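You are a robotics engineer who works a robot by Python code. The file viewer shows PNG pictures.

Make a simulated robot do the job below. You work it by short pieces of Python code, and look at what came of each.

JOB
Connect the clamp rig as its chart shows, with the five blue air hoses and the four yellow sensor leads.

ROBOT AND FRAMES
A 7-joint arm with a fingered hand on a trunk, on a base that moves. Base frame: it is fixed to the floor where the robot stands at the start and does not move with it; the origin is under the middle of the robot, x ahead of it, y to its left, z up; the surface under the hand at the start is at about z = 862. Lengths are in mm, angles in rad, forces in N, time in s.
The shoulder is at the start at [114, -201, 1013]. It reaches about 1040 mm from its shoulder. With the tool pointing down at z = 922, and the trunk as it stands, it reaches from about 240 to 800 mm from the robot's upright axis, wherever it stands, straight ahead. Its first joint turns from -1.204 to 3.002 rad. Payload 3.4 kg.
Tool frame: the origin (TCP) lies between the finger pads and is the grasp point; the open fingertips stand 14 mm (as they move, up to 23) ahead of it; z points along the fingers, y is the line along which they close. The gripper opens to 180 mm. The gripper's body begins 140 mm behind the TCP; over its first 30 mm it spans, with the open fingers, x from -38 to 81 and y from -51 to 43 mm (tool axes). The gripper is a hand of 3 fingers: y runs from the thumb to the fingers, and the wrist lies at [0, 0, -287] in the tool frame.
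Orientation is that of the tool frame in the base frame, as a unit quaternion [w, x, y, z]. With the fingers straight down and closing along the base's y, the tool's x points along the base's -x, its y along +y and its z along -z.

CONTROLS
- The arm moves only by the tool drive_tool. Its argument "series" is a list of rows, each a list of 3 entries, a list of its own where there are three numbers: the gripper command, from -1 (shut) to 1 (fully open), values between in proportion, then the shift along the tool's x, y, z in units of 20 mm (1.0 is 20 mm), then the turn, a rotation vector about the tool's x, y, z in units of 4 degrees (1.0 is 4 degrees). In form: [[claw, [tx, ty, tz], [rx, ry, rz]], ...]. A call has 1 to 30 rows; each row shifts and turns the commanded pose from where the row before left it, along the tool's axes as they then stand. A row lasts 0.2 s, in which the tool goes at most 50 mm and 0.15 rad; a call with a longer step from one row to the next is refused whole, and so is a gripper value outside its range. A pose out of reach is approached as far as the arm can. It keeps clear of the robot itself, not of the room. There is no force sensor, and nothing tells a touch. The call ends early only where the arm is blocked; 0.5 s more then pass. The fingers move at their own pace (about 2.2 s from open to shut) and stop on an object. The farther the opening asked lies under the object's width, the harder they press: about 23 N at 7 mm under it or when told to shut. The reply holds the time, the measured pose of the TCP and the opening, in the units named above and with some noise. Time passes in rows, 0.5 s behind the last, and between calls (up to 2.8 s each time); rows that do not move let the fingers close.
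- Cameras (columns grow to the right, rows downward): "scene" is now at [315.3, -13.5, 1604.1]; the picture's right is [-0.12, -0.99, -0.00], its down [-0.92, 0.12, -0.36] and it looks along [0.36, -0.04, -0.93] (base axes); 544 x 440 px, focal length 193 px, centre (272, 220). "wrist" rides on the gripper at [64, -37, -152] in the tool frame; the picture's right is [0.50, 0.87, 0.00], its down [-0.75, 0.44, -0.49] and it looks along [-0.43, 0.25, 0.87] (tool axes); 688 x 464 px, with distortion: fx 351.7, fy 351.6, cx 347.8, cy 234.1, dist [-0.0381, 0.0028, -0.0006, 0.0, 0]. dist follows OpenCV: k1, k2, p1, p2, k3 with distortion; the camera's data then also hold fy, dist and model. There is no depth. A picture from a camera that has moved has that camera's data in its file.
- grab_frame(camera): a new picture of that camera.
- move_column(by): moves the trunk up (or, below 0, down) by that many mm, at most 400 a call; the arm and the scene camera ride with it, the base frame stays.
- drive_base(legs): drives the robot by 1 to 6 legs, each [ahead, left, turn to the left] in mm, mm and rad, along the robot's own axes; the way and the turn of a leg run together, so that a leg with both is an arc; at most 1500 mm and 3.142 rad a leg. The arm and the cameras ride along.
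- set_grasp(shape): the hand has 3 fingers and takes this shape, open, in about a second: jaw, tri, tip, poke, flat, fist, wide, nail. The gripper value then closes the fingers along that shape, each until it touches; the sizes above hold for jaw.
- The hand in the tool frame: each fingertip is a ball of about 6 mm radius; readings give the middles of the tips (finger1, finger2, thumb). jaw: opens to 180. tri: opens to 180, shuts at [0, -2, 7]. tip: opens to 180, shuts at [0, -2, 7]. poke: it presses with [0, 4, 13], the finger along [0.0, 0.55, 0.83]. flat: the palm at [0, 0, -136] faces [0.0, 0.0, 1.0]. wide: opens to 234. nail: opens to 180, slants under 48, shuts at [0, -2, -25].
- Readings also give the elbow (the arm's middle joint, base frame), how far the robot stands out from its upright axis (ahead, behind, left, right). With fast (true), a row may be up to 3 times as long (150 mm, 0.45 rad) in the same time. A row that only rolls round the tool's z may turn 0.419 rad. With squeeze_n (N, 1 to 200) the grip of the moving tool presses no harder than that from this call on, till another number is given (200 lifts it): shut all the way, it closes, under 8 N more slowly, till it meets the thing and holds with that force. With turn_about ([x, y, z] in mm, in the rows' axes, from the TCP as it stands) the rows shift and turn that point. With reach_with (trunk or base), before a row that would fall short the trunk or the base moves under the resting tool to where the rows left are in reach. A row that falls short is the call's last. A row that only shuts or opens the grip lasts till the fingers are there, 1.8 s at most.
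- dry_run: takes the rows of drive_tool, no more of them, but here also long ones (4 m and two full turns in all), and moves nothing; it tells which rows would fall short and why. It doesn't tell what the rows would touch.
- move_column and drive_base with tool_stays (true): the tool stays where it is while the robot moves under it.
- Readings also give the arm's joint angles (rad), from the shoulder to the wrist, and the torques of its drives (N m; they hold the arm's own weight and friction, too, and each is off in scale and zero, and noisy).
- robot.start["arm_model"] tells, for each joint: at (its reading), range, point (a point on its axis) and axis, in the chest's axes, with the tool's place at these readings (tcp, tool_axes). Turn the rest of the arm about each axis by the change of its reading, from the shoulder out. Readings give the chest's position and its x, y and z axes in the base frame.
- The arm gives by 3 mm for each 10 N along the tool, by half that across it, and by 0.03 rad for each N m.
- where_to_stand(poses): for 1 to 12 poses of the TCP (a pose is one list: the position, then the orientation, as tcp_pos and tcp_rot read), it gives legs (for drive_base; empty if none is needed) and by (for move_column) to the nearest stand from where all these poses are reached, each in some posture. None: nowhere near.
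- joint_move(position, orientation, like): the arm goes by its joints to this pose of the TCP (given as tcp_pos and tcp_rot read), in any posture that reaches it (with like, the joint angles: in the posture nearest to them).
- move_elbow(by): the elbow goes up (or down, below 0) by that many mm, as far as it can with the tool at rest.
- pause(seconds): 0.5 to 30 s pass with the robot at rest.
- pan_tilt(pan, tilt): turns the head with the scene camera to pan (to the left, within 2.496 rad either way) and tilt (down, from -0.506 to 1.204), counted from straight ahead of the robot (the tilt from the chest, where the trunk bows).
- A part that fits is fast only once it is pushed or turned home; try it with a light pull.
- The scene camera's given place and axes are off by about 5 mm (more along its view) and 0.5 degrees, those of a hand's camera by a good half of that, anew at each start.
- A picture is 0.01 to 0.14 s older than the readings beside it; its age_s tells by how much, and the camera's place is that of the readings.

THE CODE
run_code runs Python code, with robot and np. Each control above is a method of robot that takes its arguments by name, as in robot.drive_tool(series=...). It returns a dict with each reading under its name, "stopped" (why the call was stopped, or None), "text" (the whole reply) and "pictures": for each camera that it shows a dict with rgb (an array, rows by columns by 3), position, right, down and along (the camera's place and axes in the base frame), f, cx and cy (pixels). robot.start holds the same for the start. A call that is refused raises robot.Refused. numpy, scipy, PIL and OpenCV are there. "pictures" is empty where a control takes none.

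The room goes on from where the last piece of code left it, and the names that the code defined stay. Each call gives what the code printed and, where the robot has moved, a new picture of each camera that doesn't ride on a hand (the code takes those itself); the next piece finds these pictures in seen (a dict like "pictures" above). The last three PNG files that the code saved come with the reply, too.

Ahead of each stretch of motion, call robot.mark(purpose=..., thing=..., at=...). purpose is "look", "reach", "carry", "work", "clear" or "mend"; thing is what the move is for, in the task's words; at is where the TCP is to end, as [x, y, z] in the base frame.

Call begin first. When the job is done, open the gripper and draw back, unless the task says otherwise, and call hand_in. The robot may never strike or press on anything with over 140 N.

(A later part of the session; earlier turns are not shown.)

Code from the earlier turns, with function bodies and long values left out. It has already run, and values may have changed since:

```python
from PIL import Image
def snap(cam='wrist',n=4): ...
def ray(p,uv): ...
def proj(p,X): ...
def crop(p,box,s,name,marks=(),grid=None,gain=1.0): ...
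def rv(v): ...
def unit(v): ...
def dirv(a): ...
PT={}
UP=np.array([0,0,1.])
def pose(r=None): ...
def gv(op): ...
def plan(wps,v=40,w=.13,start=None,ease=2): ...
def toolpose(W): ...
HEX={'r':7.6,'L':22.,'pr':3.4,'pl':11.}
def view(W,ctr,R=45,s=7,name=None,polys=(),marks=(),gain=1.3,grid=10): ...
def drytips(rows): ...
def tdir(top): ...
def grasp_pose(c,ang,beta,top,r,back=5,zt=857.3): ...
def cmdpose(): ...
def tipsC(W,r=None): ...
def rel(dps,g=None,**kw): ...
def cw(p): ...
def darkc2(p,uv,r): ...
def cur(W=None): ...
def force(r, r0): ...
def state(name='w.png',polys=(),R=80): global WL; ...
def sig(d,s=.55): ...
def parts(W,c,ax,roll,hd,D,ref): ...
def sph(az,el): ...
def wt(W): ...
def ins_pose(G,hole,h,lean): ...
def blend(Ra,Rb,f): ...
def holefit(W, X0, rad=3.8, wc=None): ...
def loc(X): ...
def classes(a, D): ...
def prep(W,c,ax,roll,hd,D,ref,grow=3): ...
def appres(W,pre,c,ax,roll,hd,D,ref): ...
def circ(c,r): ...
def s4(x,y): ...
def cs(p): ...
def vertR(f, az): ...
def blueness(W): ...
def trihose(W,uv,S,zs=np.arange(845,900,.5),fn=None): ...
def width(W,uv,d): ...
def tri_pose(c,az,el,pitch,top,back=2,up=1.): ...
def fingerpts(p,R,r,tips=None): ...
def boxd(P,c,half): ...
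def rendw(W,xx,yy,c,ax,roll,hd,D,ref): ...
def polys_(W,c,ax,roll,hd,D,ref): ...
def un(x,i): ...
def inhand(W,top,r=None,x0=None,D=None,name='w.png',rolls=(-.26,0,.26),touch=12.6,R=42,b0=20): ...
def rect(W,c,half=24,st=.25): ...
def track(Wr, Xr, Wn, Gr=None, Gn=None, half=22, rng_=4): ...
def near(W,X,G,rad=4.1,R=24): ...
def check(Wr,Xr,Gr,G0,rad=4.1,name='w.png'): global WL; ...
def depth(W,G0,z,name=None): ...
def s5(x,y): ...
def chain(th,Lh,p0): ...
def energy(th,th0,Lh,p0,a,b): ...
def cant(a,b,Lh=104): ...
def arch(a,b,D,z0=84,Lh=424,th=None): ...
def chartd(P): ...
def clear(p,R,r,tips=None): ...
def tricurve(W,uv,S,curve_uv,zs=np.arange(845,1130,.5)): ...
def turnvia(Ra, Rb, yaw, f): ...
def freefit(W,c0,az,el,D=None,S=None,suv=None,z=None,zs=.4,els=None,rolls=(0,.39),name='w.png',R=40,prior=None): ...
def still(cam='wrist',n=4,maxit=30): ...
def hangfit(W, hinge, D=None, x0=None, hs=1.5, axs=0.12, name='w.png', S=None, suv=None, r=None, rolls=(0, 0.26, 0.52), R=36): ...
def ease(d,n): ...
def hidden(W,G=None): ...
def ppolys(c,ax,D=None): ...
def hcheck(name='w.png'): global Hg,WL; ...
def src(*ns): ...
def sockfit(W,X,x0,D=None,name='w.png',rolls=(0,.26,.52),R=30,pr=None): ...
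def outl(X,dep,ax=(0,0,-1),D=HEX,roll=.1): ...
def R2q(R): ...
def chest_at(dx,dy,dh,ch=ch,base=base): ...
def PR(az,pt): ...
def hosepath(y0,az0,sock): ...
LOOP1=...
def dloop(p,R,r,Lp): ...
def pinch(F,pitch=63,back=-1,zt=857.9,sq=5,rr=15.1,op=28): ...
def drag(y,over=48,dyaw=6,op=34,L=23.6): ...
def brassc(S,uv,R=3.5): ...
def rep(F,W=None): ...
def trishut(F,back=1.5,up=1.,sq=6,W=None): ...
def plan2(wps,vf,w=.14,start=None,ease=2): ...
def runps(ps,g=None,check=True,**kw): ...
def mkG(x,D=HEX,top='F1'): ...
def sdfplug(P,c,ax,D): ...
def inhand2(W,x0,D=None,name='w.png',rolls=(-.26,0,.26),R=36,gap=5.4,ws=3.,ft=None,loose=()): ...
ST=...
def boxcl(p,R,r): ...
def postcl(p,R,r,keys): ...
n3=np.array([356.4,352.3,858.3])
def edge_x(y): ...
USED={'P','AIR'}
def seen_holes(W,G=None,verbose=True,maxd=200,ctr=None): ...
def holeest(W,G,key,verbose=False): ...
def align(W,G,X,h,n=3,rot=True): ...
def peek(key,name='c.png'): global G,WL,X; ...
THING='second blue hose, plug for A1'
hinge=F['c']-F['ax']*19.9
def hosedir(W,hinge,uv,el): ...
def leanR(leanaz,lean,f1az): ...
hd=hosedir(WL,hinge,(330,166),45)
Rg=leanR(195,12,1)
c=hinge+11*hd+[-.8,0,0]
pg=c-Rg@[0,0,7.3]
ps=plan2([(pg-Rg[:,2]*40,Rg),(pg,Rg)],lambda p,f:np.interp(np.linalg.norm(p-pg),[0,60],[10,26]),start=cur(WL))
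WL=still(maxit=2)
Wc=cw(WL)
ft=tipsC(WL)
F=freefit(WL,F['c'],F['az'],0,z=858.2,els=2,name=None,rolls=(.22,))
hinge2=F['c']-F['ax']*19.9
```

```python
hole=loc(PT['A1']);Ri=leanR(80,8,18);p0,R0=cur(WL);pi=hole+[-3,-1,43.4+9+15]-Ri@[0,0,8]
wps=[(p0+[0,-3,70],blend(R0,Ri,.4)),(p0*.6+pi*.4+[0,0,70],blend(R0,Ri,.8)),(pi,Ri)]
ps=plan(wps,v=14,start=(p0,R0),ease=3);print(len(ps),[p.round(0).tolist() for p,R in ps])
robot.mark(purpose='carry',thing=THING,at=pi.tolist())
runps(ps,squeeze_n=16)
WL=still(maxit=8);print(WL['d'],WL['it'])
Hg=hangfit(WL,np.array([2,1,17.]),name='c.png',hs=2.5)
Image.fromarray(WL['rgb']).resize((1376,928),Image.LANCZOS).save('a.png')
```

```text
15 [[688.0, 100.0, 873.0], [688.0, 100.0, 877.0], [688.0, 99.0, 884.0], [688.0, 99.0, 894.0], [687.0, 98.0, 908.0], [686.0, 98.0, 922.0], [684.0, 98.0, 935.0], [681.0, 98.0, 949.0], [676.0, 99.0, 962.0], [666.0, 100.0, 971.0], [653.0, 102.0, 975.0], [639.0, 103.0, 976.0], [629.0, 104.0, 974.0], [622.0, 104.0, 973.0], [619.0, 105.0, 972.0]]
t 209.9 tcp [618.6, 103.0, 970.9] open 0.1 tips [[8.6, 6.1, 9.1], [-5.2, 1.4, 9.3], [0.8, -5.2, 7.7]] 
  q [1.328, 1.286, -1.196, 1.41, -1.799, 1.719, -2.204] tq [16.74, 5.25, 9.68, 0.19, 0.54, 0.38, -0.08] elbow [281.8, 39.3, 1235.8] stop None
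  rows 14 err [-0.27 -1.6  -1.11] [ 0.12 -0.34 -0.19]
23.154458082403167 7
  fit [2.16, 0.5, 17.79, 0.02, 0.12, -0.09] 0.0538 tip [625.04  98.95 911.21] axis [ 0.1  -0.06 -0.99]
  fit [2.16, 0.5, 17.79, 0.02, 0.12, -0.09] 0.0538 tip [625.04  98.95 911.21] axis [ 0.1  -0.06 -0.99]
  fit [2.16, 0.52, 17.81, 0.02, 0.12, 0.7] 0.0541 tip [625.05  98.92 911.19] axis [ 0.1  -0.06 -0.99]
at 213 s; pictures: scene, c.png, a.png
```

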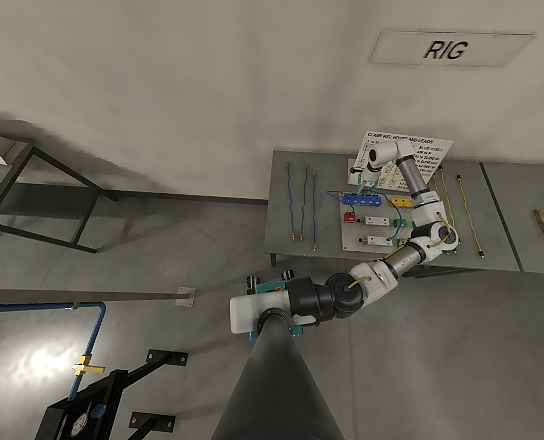

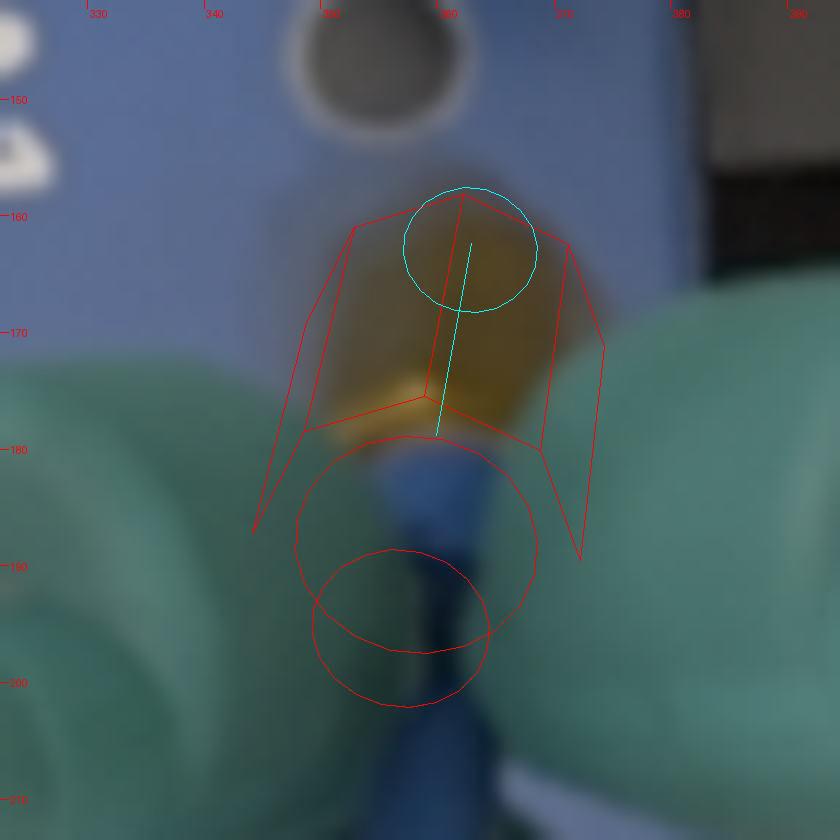

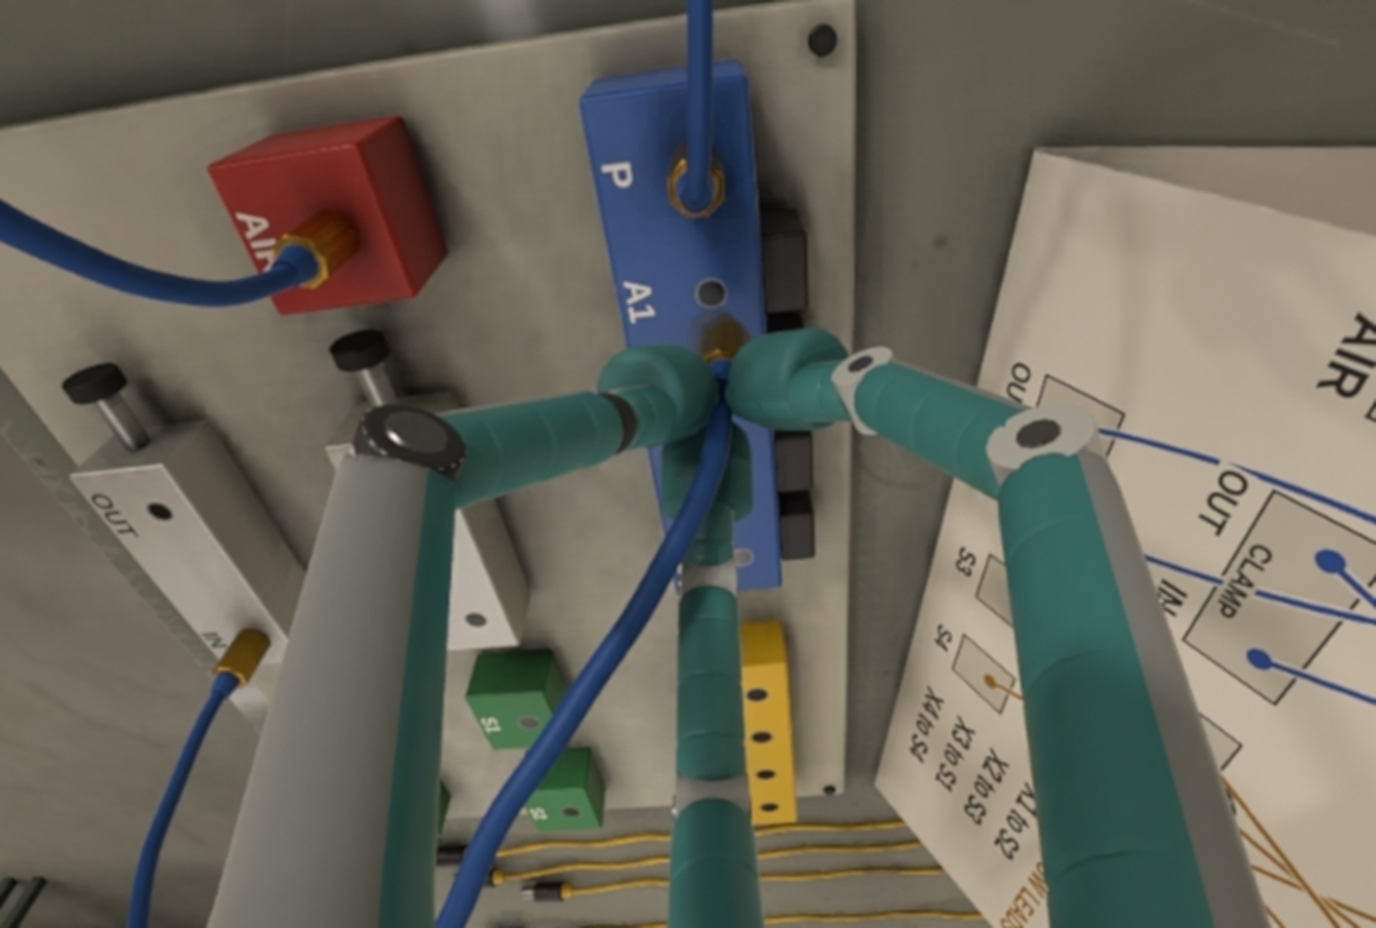

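```python
WL=still(maxit=10);print(WL['d'],WL['it'])
Hg=hangfit(WL,np.array([2,1,17.]),name='c.png',hs=2.5)
Xh,r,n,u=holefit(WL,hole,4.1);print(Xh-hole,r,n);a,Ra=toolpose(WL);print('hinge',a+Ra@Hg['x'][:3],tipsC(WL).mean(0))
```

```text
4.744803480481465 4
  fit [3.22, 1.71, 17.54, -0.01, 0.04, -0.31] 0.0491 tip [623.23 100.41 911.15] axis [ 0.03 -0.03 -1.  ]
  fit [3.22, 1.71, 17.54, -0.01, 0.04, 0.48] 0.0491 tip [623.23 100.41 911.15] axis [ 0.03 -0.03 -1.  ]
  fit [3.22, 1.71, 17.54, -0.01, 0.04, 0.48] 0.0491 tip [623.23 100.41 911.15] axis [ 0.03 -0.03 -1.  ]
[-0.14 -0.24  0.  ] 4.158253497311367 36
hinge [622.14 101.71 954.47] [620.4  102.21 963.36]
at 217 s; pictures: c.png
```

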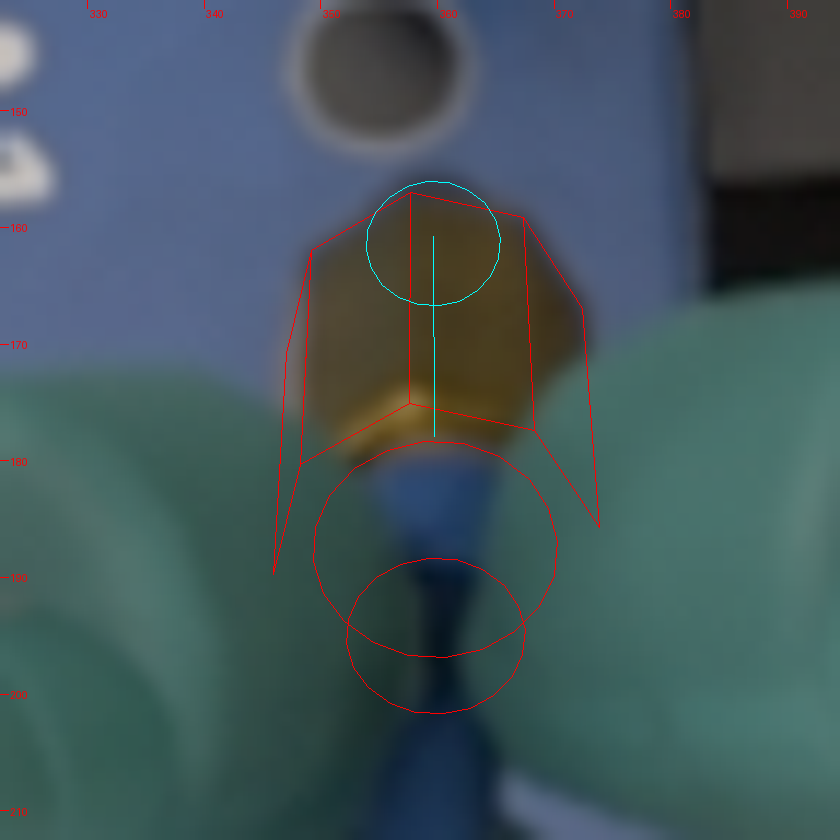

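```python
Wh,Gh=WL,Hg
robot.mark(purpose='work',thing='blue hose plug into A1',at=(a+[-1.3,3.6,-26]).tolist())
rel(ease([-1.4,3.7,-11],5));Rh=ST
WL=still(maxit=6);print(WL['d'],WL['it']);hcheck('c.png')
```

```text
t 218.6 tcp [618.4, 107.1, 959.6] open 0.1 tips [[8.6, 6.1, 9.1], [-5.2, 1.4, 9.3], [0.8, -5.2, 7.7]] 
  q [1.309, 1.286, -1.201, 1.422, -1.798, 1.698, -2.19] tq [16.55, 6.66, 10.0, 0.46, 0.74, 0.22, -0.1] elbow [280.4, 40.3, 1236.4] stop None
8.517871733358106 5
  fit [3.32, 1.33, 17.93, 0.0, 0.02, 0.47] 0.075 tip [621.45 106.01 898.76] axis [ 0.01 -0.01 -1.  ]
track [1.   1.25 0.  ] F [0. 0. 0.] tool [618.   107.28 960.15]
tip-hole [-1.09  0.5   2.08] axis [ 0.01 -0.01 -1.  ] foot-hole [-1.06  0.48]
at 220 s; pictures: scene, c.png
```

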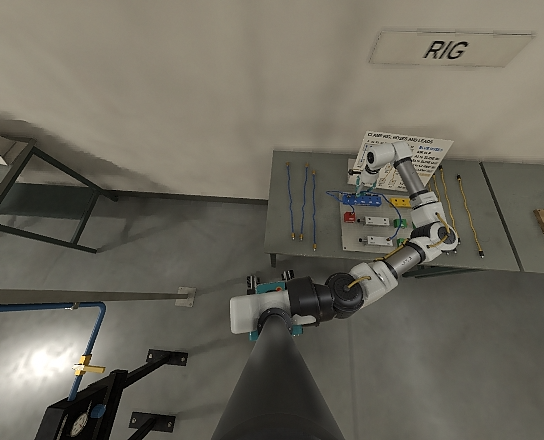

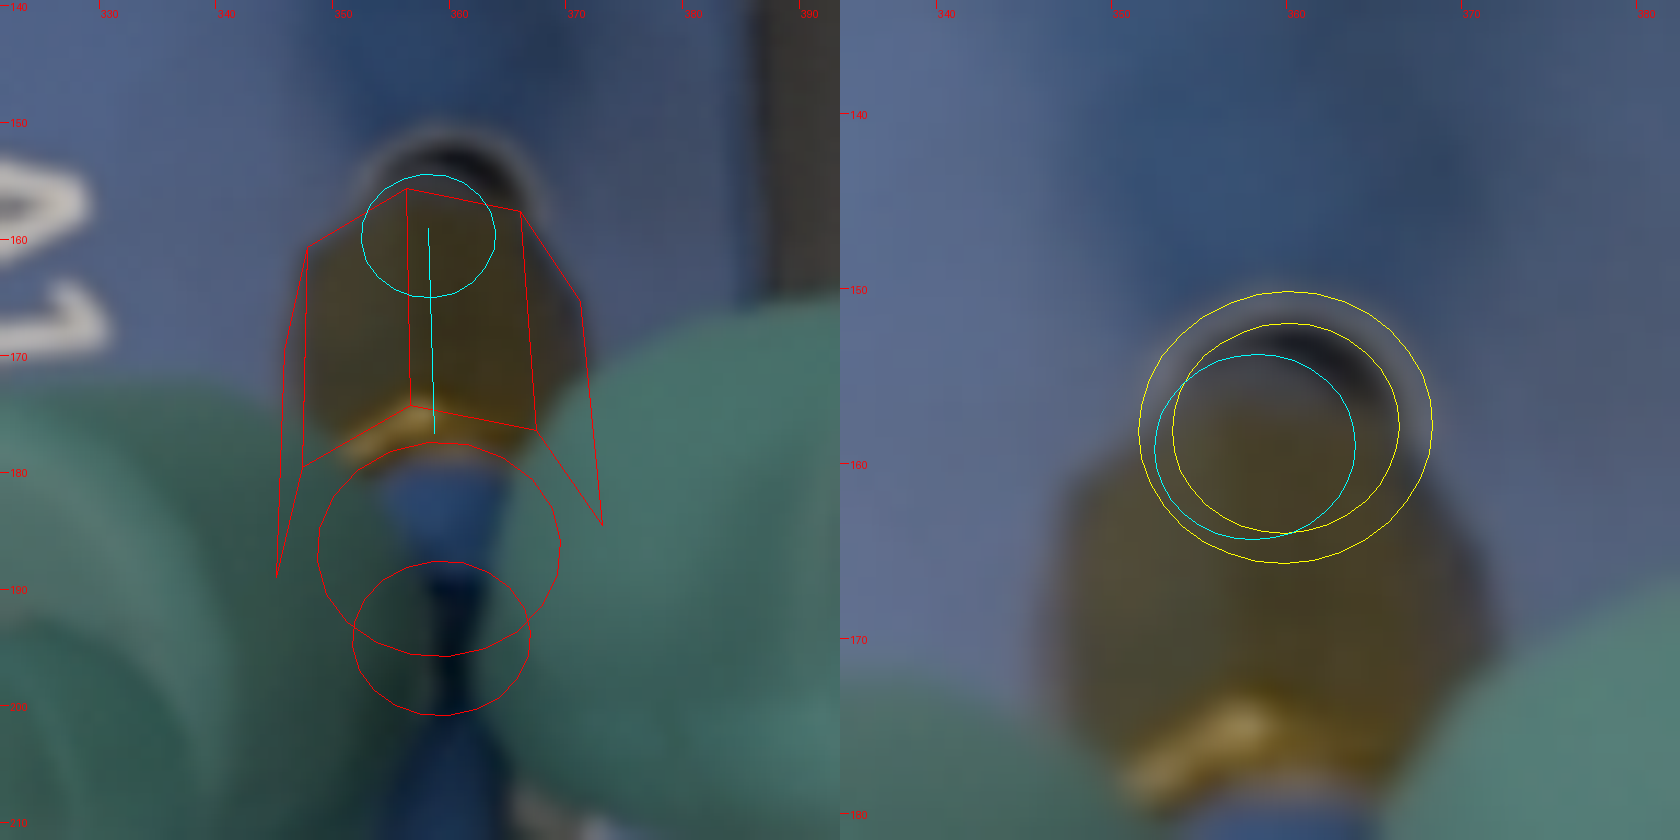

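```python
rel([[.5,-.1,0],[.6,-.1,-.7],[0,0,-2.3],[0,0,-2.5],[0,0,-1.5]],squeeze_n=20)
WL=still(maxit=2);X=track(Wh,Xh,WL,Gh,Hg);print(force(ST,Rh),tipsC(WL).mean(0)-X);K=sockfit(WL,X,[4,0,0],rolls=(.45,),name='c.png')
```

```text
t 221.4 tcp [618.1, 106.8, 953.7] open 0.1 tips [[9.8, 5.2, 7.7], [-5.2, 1.4, 7.4], [0.8, -5.2, 7.7]] 
  q [1.299, 1.283, -1.204, 1.415, -1.799, 1.684, -2.19] tq [14.83, 5.33, 8.66, -0.4, 0.61, 0.22, -0.19] elbow [281.3, 41.6, 1230.6] stop None
[-0.12  0.02  3.96] [-1.77  2.   50.12]
  fit [1.73, 0.01, -0.04, 0.48, 0.06, -0.03] 0.0644 hinge [621.17 105.48 938.28]
at 221 s; pictures: scene, c.png
```

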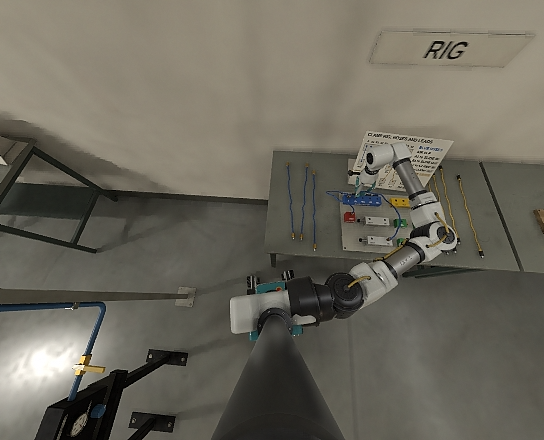

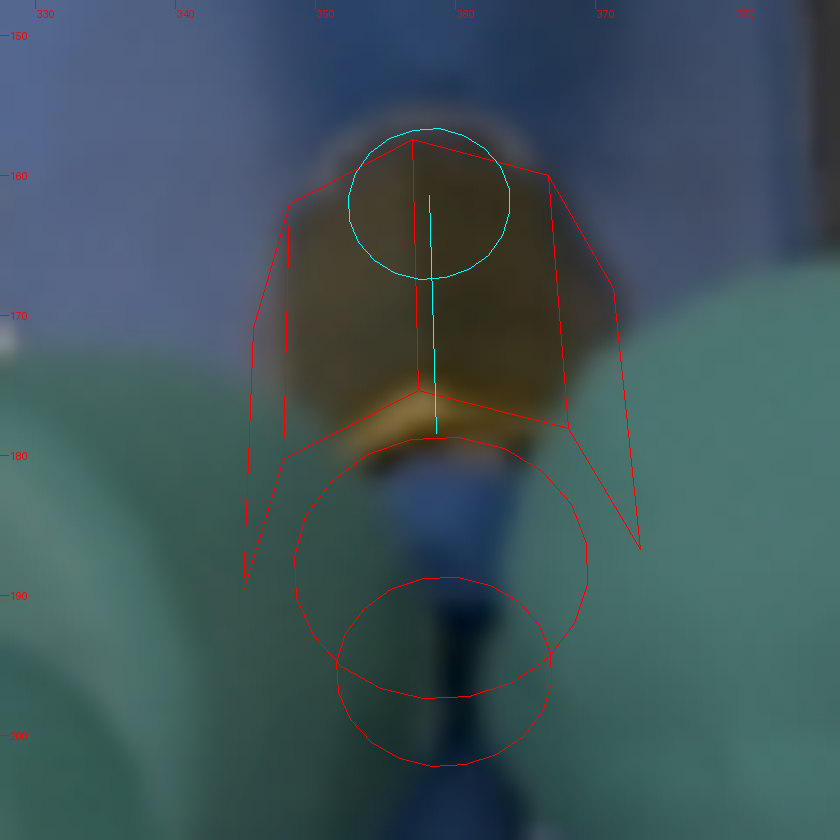

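```python
rel([[.2,-.8,-1.5],[.1,-.4,-3],[0,0,-3],[0,0,-1.5]])
WL=still(maxit=2);X=track(Wh,Xh,WL,Gh,Hg);print(force(ST,Rh),tipsC(WL).mean(0)-X);K=sockfit(WL,X,[7,0,0],rolls=(.45,),name='c.png')
```

```text
t 222.4 tcp [619.3, 106.6, 948.7] open 0.1 tips [[7.4, 5.7, 8.1], [-5.2, 1.4, 7.4], [0.1, -3.2, 7.6]] 
  q [1.29, 1.281, -1.206, 1.41, -1.801, 1.67, -2.192] tq [12.85, 5.37, 6.81, -0.47, 0.46, 0.18, -0.16] elbow [283.4, 42.8, 1232.5] stop None
[-0.    0.21  8.38] [-0.95 -0.46 43.51]
  fit [4.05, -0.02, -0.03, 0.47, 0.2, -0.02] 0.0447 hinge [622.39 106.87 935.96]
at 222 s; pictures: scene, c.png
```

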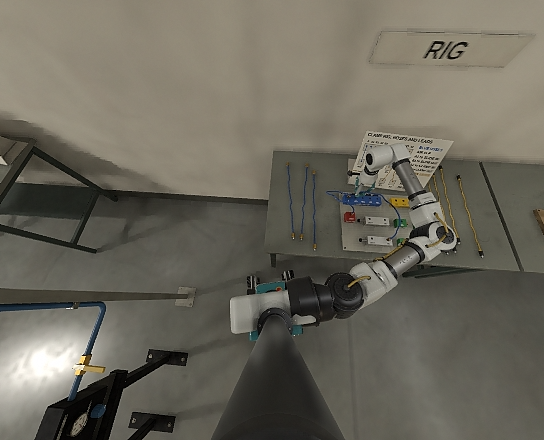

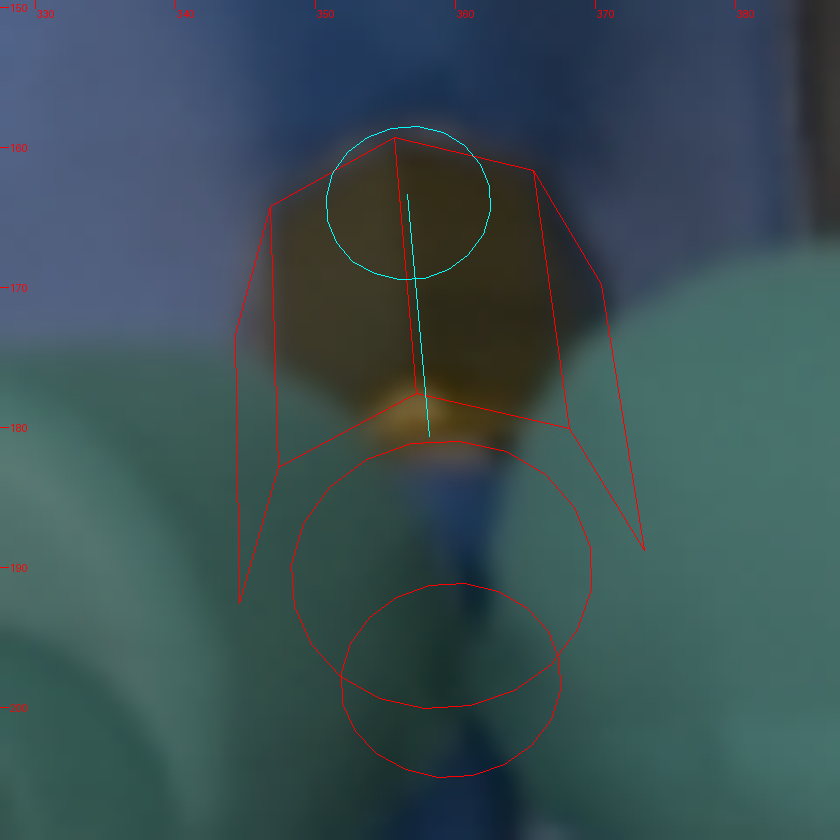

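```python
rel([[0,-.3,-2],[0,-.3,-3.5],[0,0,-4],[0,0,-3],[0,0,-1.5]])
WL=still(maxit=2);X=track(Wh,Xh,WL,Gh,Hg);print(force(ST,Rh),tipsC(WL).mean(0)-X);K=sockfit(WL,X,[11,0,0],rolls=(.45,),name='c.png')
```

```text
t 224.0 tcp [619.2, 106.9, 940.5] open 0.1 tips [[9.2, 6.9, 8.4], [-4.9, 3.1, 8.0], [0.1, -3.2, 7.6]] 
  q [1.271, 1.279, -1.21, 1.403, -1.801, 1.644, -2.194] tq [7.22, 4.56, 2.84, -1.03, -0.15, -0.24, -0.18] elbow [281.5, 40.5, 1227.6] stop None
[-1.14  0.98 20.19] [-0.4   0.2  34.65]
  fit [9.19, -0.01, -0.04, 0.47, 0.02, 0.01] 0.032 hinge [623.02 106.17 930.81]
at 224 s; pictures: scene, c.png
```

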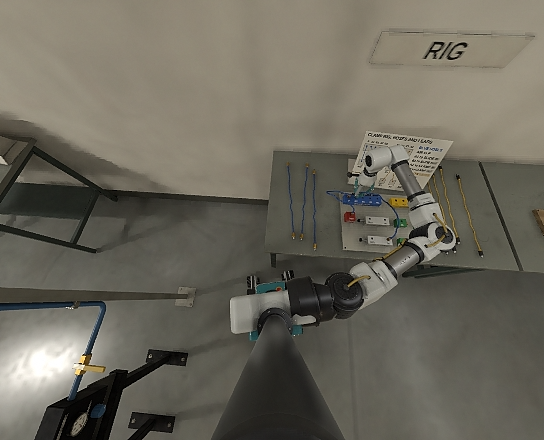

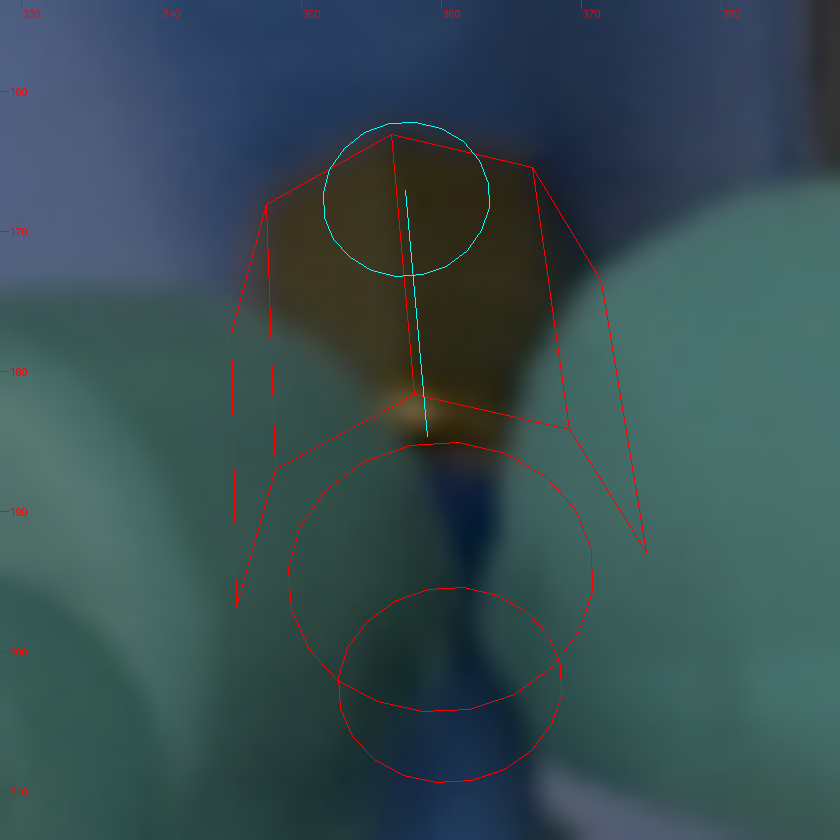

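```python
rel(ease([0,0,17.5],4))
WL=still(maxit=2);X=track(Wh,Xh,WL,Gh,Hg);print(force(ST,Rh),tipsC(WL).mean(0)-X);K=sockfit(WL,X,[11,0,0],rolls=(.45,),name='c.png')
Image.fromarray(WL['rgb']).resize((1376,928),Image.LANCZOS).save('a.png')
```

```text
t 225.4 tcp [618.3, 105.0, 947.1] open 0.1 tips [[9.0, 5.8, 7.6], [-5.0, 2.0, 8.3], [-0.1, -3.9, 7.8]] 
  q [1.283, 1.285, -1.203, 1.41, -1.801, 1.669, -2.196] tq [17.74, 8.06, 10.54, 0.08, 0.35, 0.42, -0.07] elbow [280.5, 39.8, 1230.6] stop None
[ 0.29  1.69 -2.41] [-1.38 -0.94 41.11]
  fit [10.2, -0.01, -0.02, 0.45, -0.06, 0.02] 0.0479 hinge [621.77 105.72 929.83]
at 225 s; pictures: scene, c.png, a.png
```

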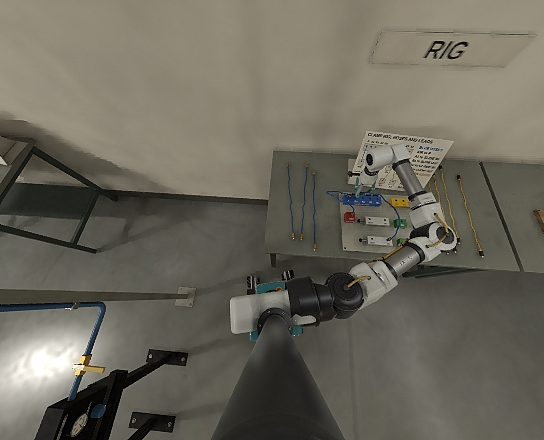

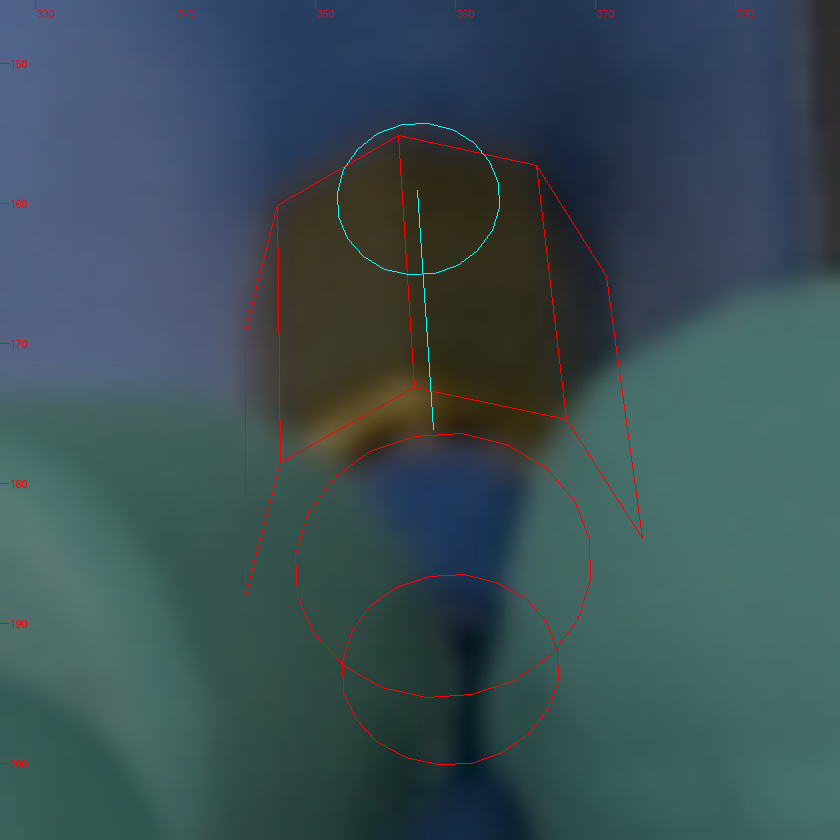

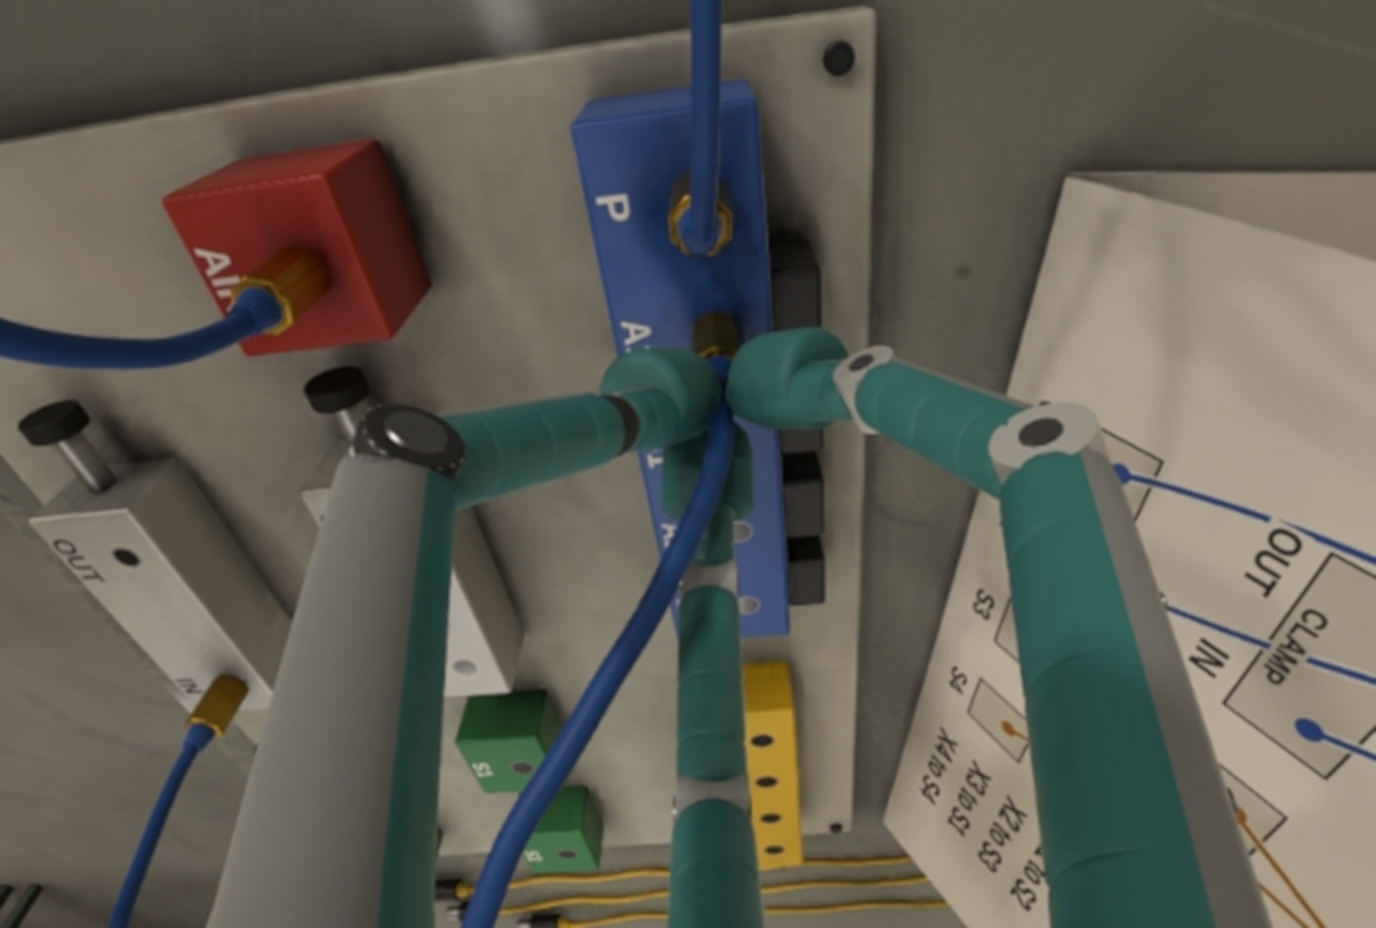

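```python
rel(ease([0,0,5.5],2))
WL=still(maxit=2);X=track(Wh,Xh,WL,Gh,Hg);print(force(ST,Rh),tipsC(WL).mean(0)-X);K=sockfit(WL,X,[11,0,0],rolls=(.45,),name='c.png')
```

```text
t 226.4 tcp [616.7, 104.9, 949.1] open 0.1 tips [[9.0, 5.8, 7.6], [-5.0, 2.0, 8.3], [-0.1, -3.9, 7.8]] 
  q [1.286, 1.288, -1.199, 1.419, -1.799, 1.677, -2.192] tq [22.21, 8.64, 13.79, 0.77, 0.84, 0.66, -0.08] elbow [282.3, 38.6, 1233.5] stop None
[  0.81   0.98 -11.78] [-2.19 -1.68 44.34]
  fit [8.74, 0.02, -0.01, 0.46, 0.04, 0.01] 0.0453 hinge [622.19 105.26 931.28]
at 226 s; pictures: scene, c.png
```

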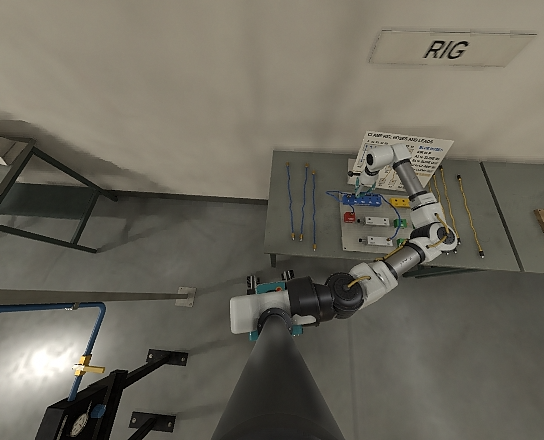

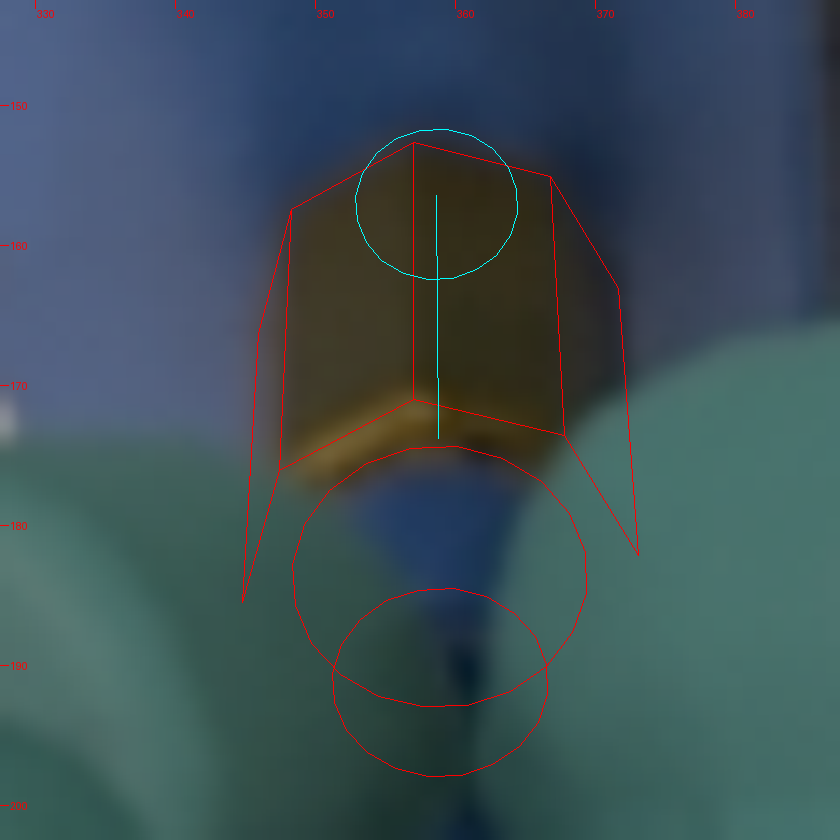

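```python
rel(ease([.5,.5,-22],5))
WL=snap('wrist',3);X=track(Wh,Xh,WL,Gh,Hg);print(force(ST,Rh),tipsC(WL).mean(0)-X);K=sockfit(WL,X,[11,0,0],rolls=(.45,),name='c.png')
USED.add('A1')
```

```text
t 227.9 tcp [618.7, 106.6, 941.9] open 0.1 tips [[9.0, 5.8, 7.6], [-5.0, 2.0, 8.3], [0.2, -2.9, 6.5]] 
  q [1.269, 1.281, -1.201, 1.403, -1.803, 1.648, -2.196] tq [6.76, 4.48, 2.63, -0.66, 0.24, -0.36, -0.21] elbow [281.5, 43.4, 1228.9] stop None
[-1.11 -0.17 20.87] [-0.14 -0.33 36.41]
  fit [9.81, -0.03, -0.05, 0.48, 0.03, 0.01] 0.0369 hinge [622.6  106.76 930.18]
at 228 s; pictures: scene, c.png
```

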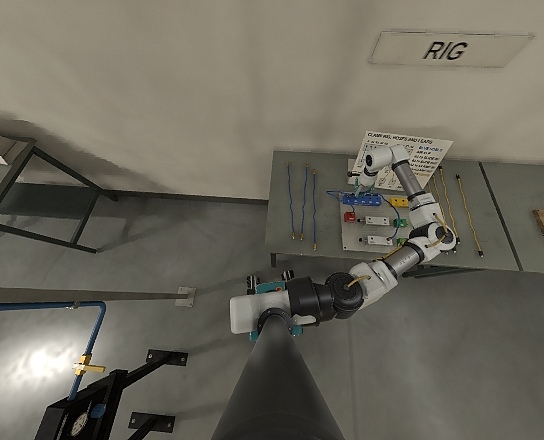

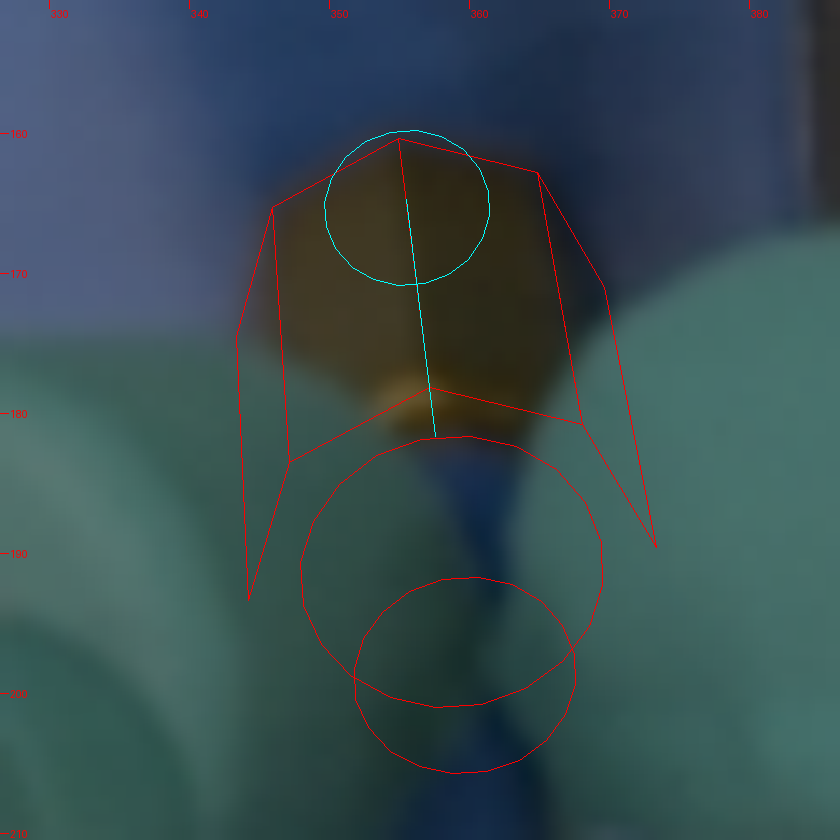

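```python
robot.mark(purpose='clear',thing='blue hose A1 to SLIDE IN',at=[600,170,1100])
rel([[0,0,6],[0,0,6]],g=[-1,gv(24)]);p0,R0=pose()
pg,Rg=grasp_pose(n3,173,63,'F1',15.1,back=-1,zt=857.8)
wps=[(p0+[2,12,55],R0),((615,165,1100),turnvia(R0,Rg,-205,.1)),((500,270,1150),turnvia(R0,Rg,-205,.45)),((385,345,1070),turnvia(R0,Rg,-205,.8)),(pg+[0,0,100],turnvia(R0,Rg,-205,.98)),(pg+[0,0,30],Rg)]
ps=plan(wps,w=.148);print(len(ps),[dloop(p,R,30,LOOP1) for p,R in ps])
THING='third blue hose, near plug';robot.mark(purpose='reach',thing=THING,at=pg.tolist())
runps(ps,g=lambda f:gv(np.interp(f,[0,.15,.5,.9],[36,56,56,33])))
WL=still(maxit=2);S=snap('scene',3);F=freefit(WL,n3,173,0,z=858.2,els=1.5,name='c.png');print(F['c'],F['az'])
crop(S,(270,150,450,290),6,'b.png',gain=1.3)
```

```text
t 228.9 tcp [618.6, 105.9, 942.5] open 26.0 tips [[16.4, 8.7, 6.7], [-17.1, 8.8, 7.0], [-0.7, -19.9, 7.1]] 
  q [1.272, 1.281, -1.199, 1.407, -1.805, 1.662, -2.196] tq [16.49, 7.3, 9.64, 0.3, 0.62, 0.34, -0.08] elbow [281.5, 43.4, 1228.9] stop None
30 [43.0, 45.0, 50.0, 55.0, 65.0, 70.0, 68.0, 65.0, 64.0, 65.0, 68.0, 72.0, 76.0, 81.0, 85.0, 89.0, 93.0, 98.0, 104.0, 109.0, 110.0, 112.0, 116.0, 116.0, 114.0, 114.0, 120.0, 114.0, 99.0, 88.0]
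t 235.4 tcp [351.2, 351.7, 896.7] open 32.6 tips [[19.6, 11.0, 7.1], [-19.7, 10.9, 6.2], [-0.2, -23.1, 6.6]] 
  q [1.829, 1.213, -2.19, 2.054, -1.288, 1.431, 2.007] tq [14.65, -2.37, 8.44, 0.64, 0.81, 0.35, -0.07] elbow [303.5, 54.5, 1271.9] stop None
  rows 29 err [-0.91 -1.13 -1.21] [-0.28 -0.23  0.19]
  fit [356.35, 351.81, 858.2, 175.56, 0.26, 0.17, -0.09, -0.0] 0.0459
  fit [356.37, 351.76, 858.18, 175.38, 0.23, 0.68, -0.09, 0.04] 0.0399
[356.37 351.76 858.18] 175.38406833571537
at 235 s; pictures: scene, c.png, b.png
```

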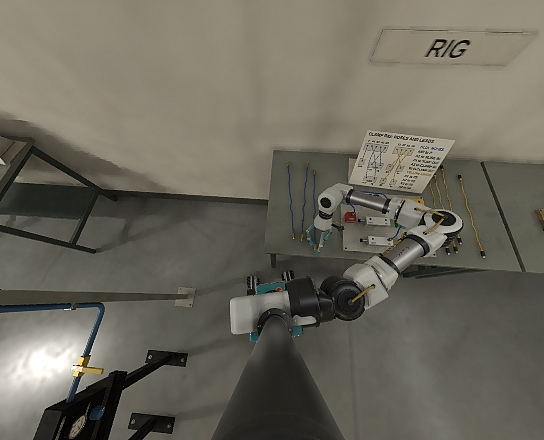

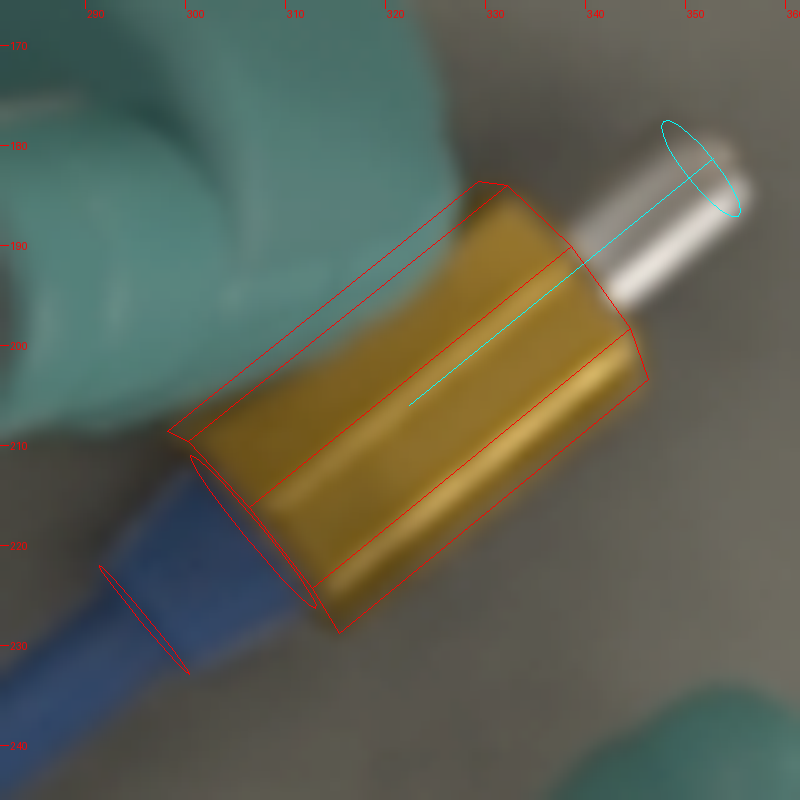

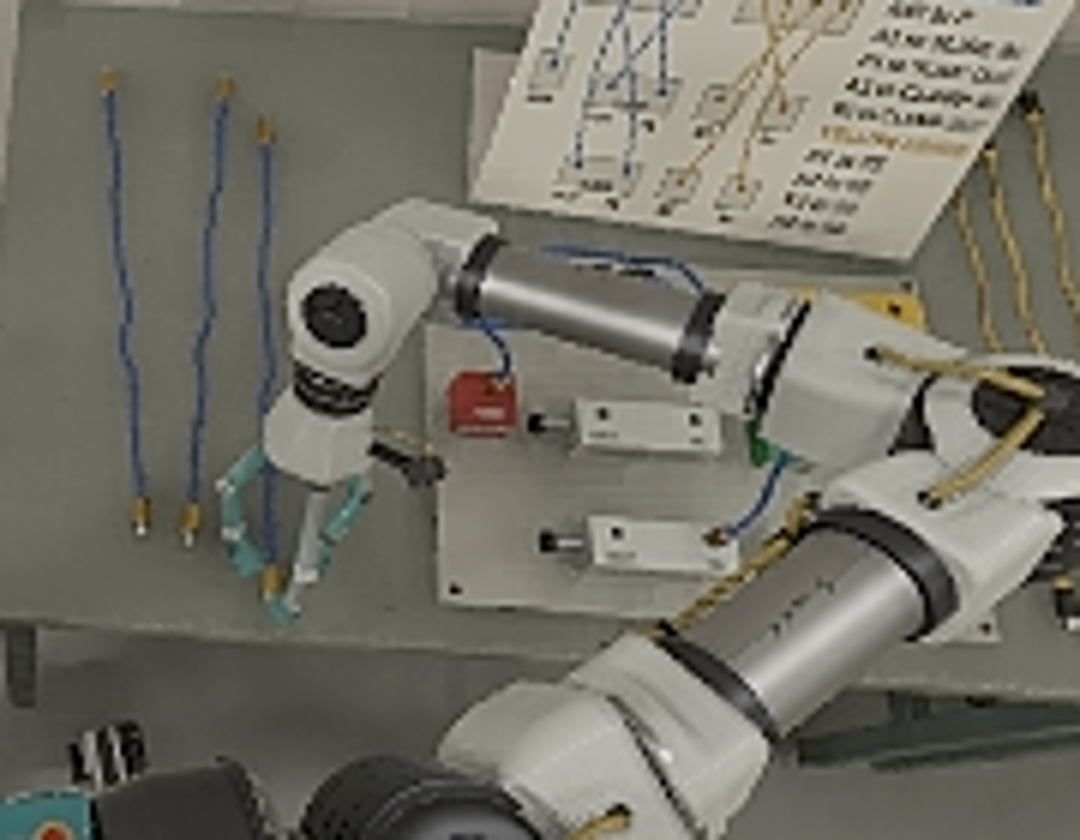

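```python
pg,Rg=pinch(F)
ft=np.array(ST['fingertips']);sep=np.linalg.norm(ft[1]-ft[2]);print('sep',sep);assert 21<sep<28
drag(335,over=62,dyaw=3,op=40)
WL=still(maxit=3);S=snap('scene',3);print(WL['d'],WL['it'])
Image.fromarray(WL['rgb']).resize((1376,928),Image.LANCZOS).save('a.png');crop(S,(270,190,390,300),8,'b.png',gain=1.3)
```

```text
t 238.1 tcp [351.4, 353.3, 868.6] open 15.7 tips [[7.5, 3.9, 6.3], [-11.2, 8.1, 5.9], [0.2, -13.8, 6.3]] 
  q [1.73, 1.19, -2.152, 2.023, -1.332, 1.401, 1.981] tq [15.03, -1.81, 7.9, 0.47, 0.41, 0.04, -0.12] elbow [312.7, 58.1, 1257.4] stop None
sep 24.69271147525115
t 241.1 tcp [224.7, 334.1, 863.5] open 39.5 tips [[22.4, 12.4, 6.8], [-23.4, 12.8, 7.1], [-0.2, -26.4, 7.2]] 
  q [1.665, 1.414, -2.182, 2.349, -1.534, 1.405, 2.082] tq [9.14, -1.0, 6.13, 1.94, 0.83, 0.35, -0.18] elbow [240.2, 19.7, 1242.0] stop None
10.343604884245792 2
at 241 s; pictures: scene, a.png, b.png
```

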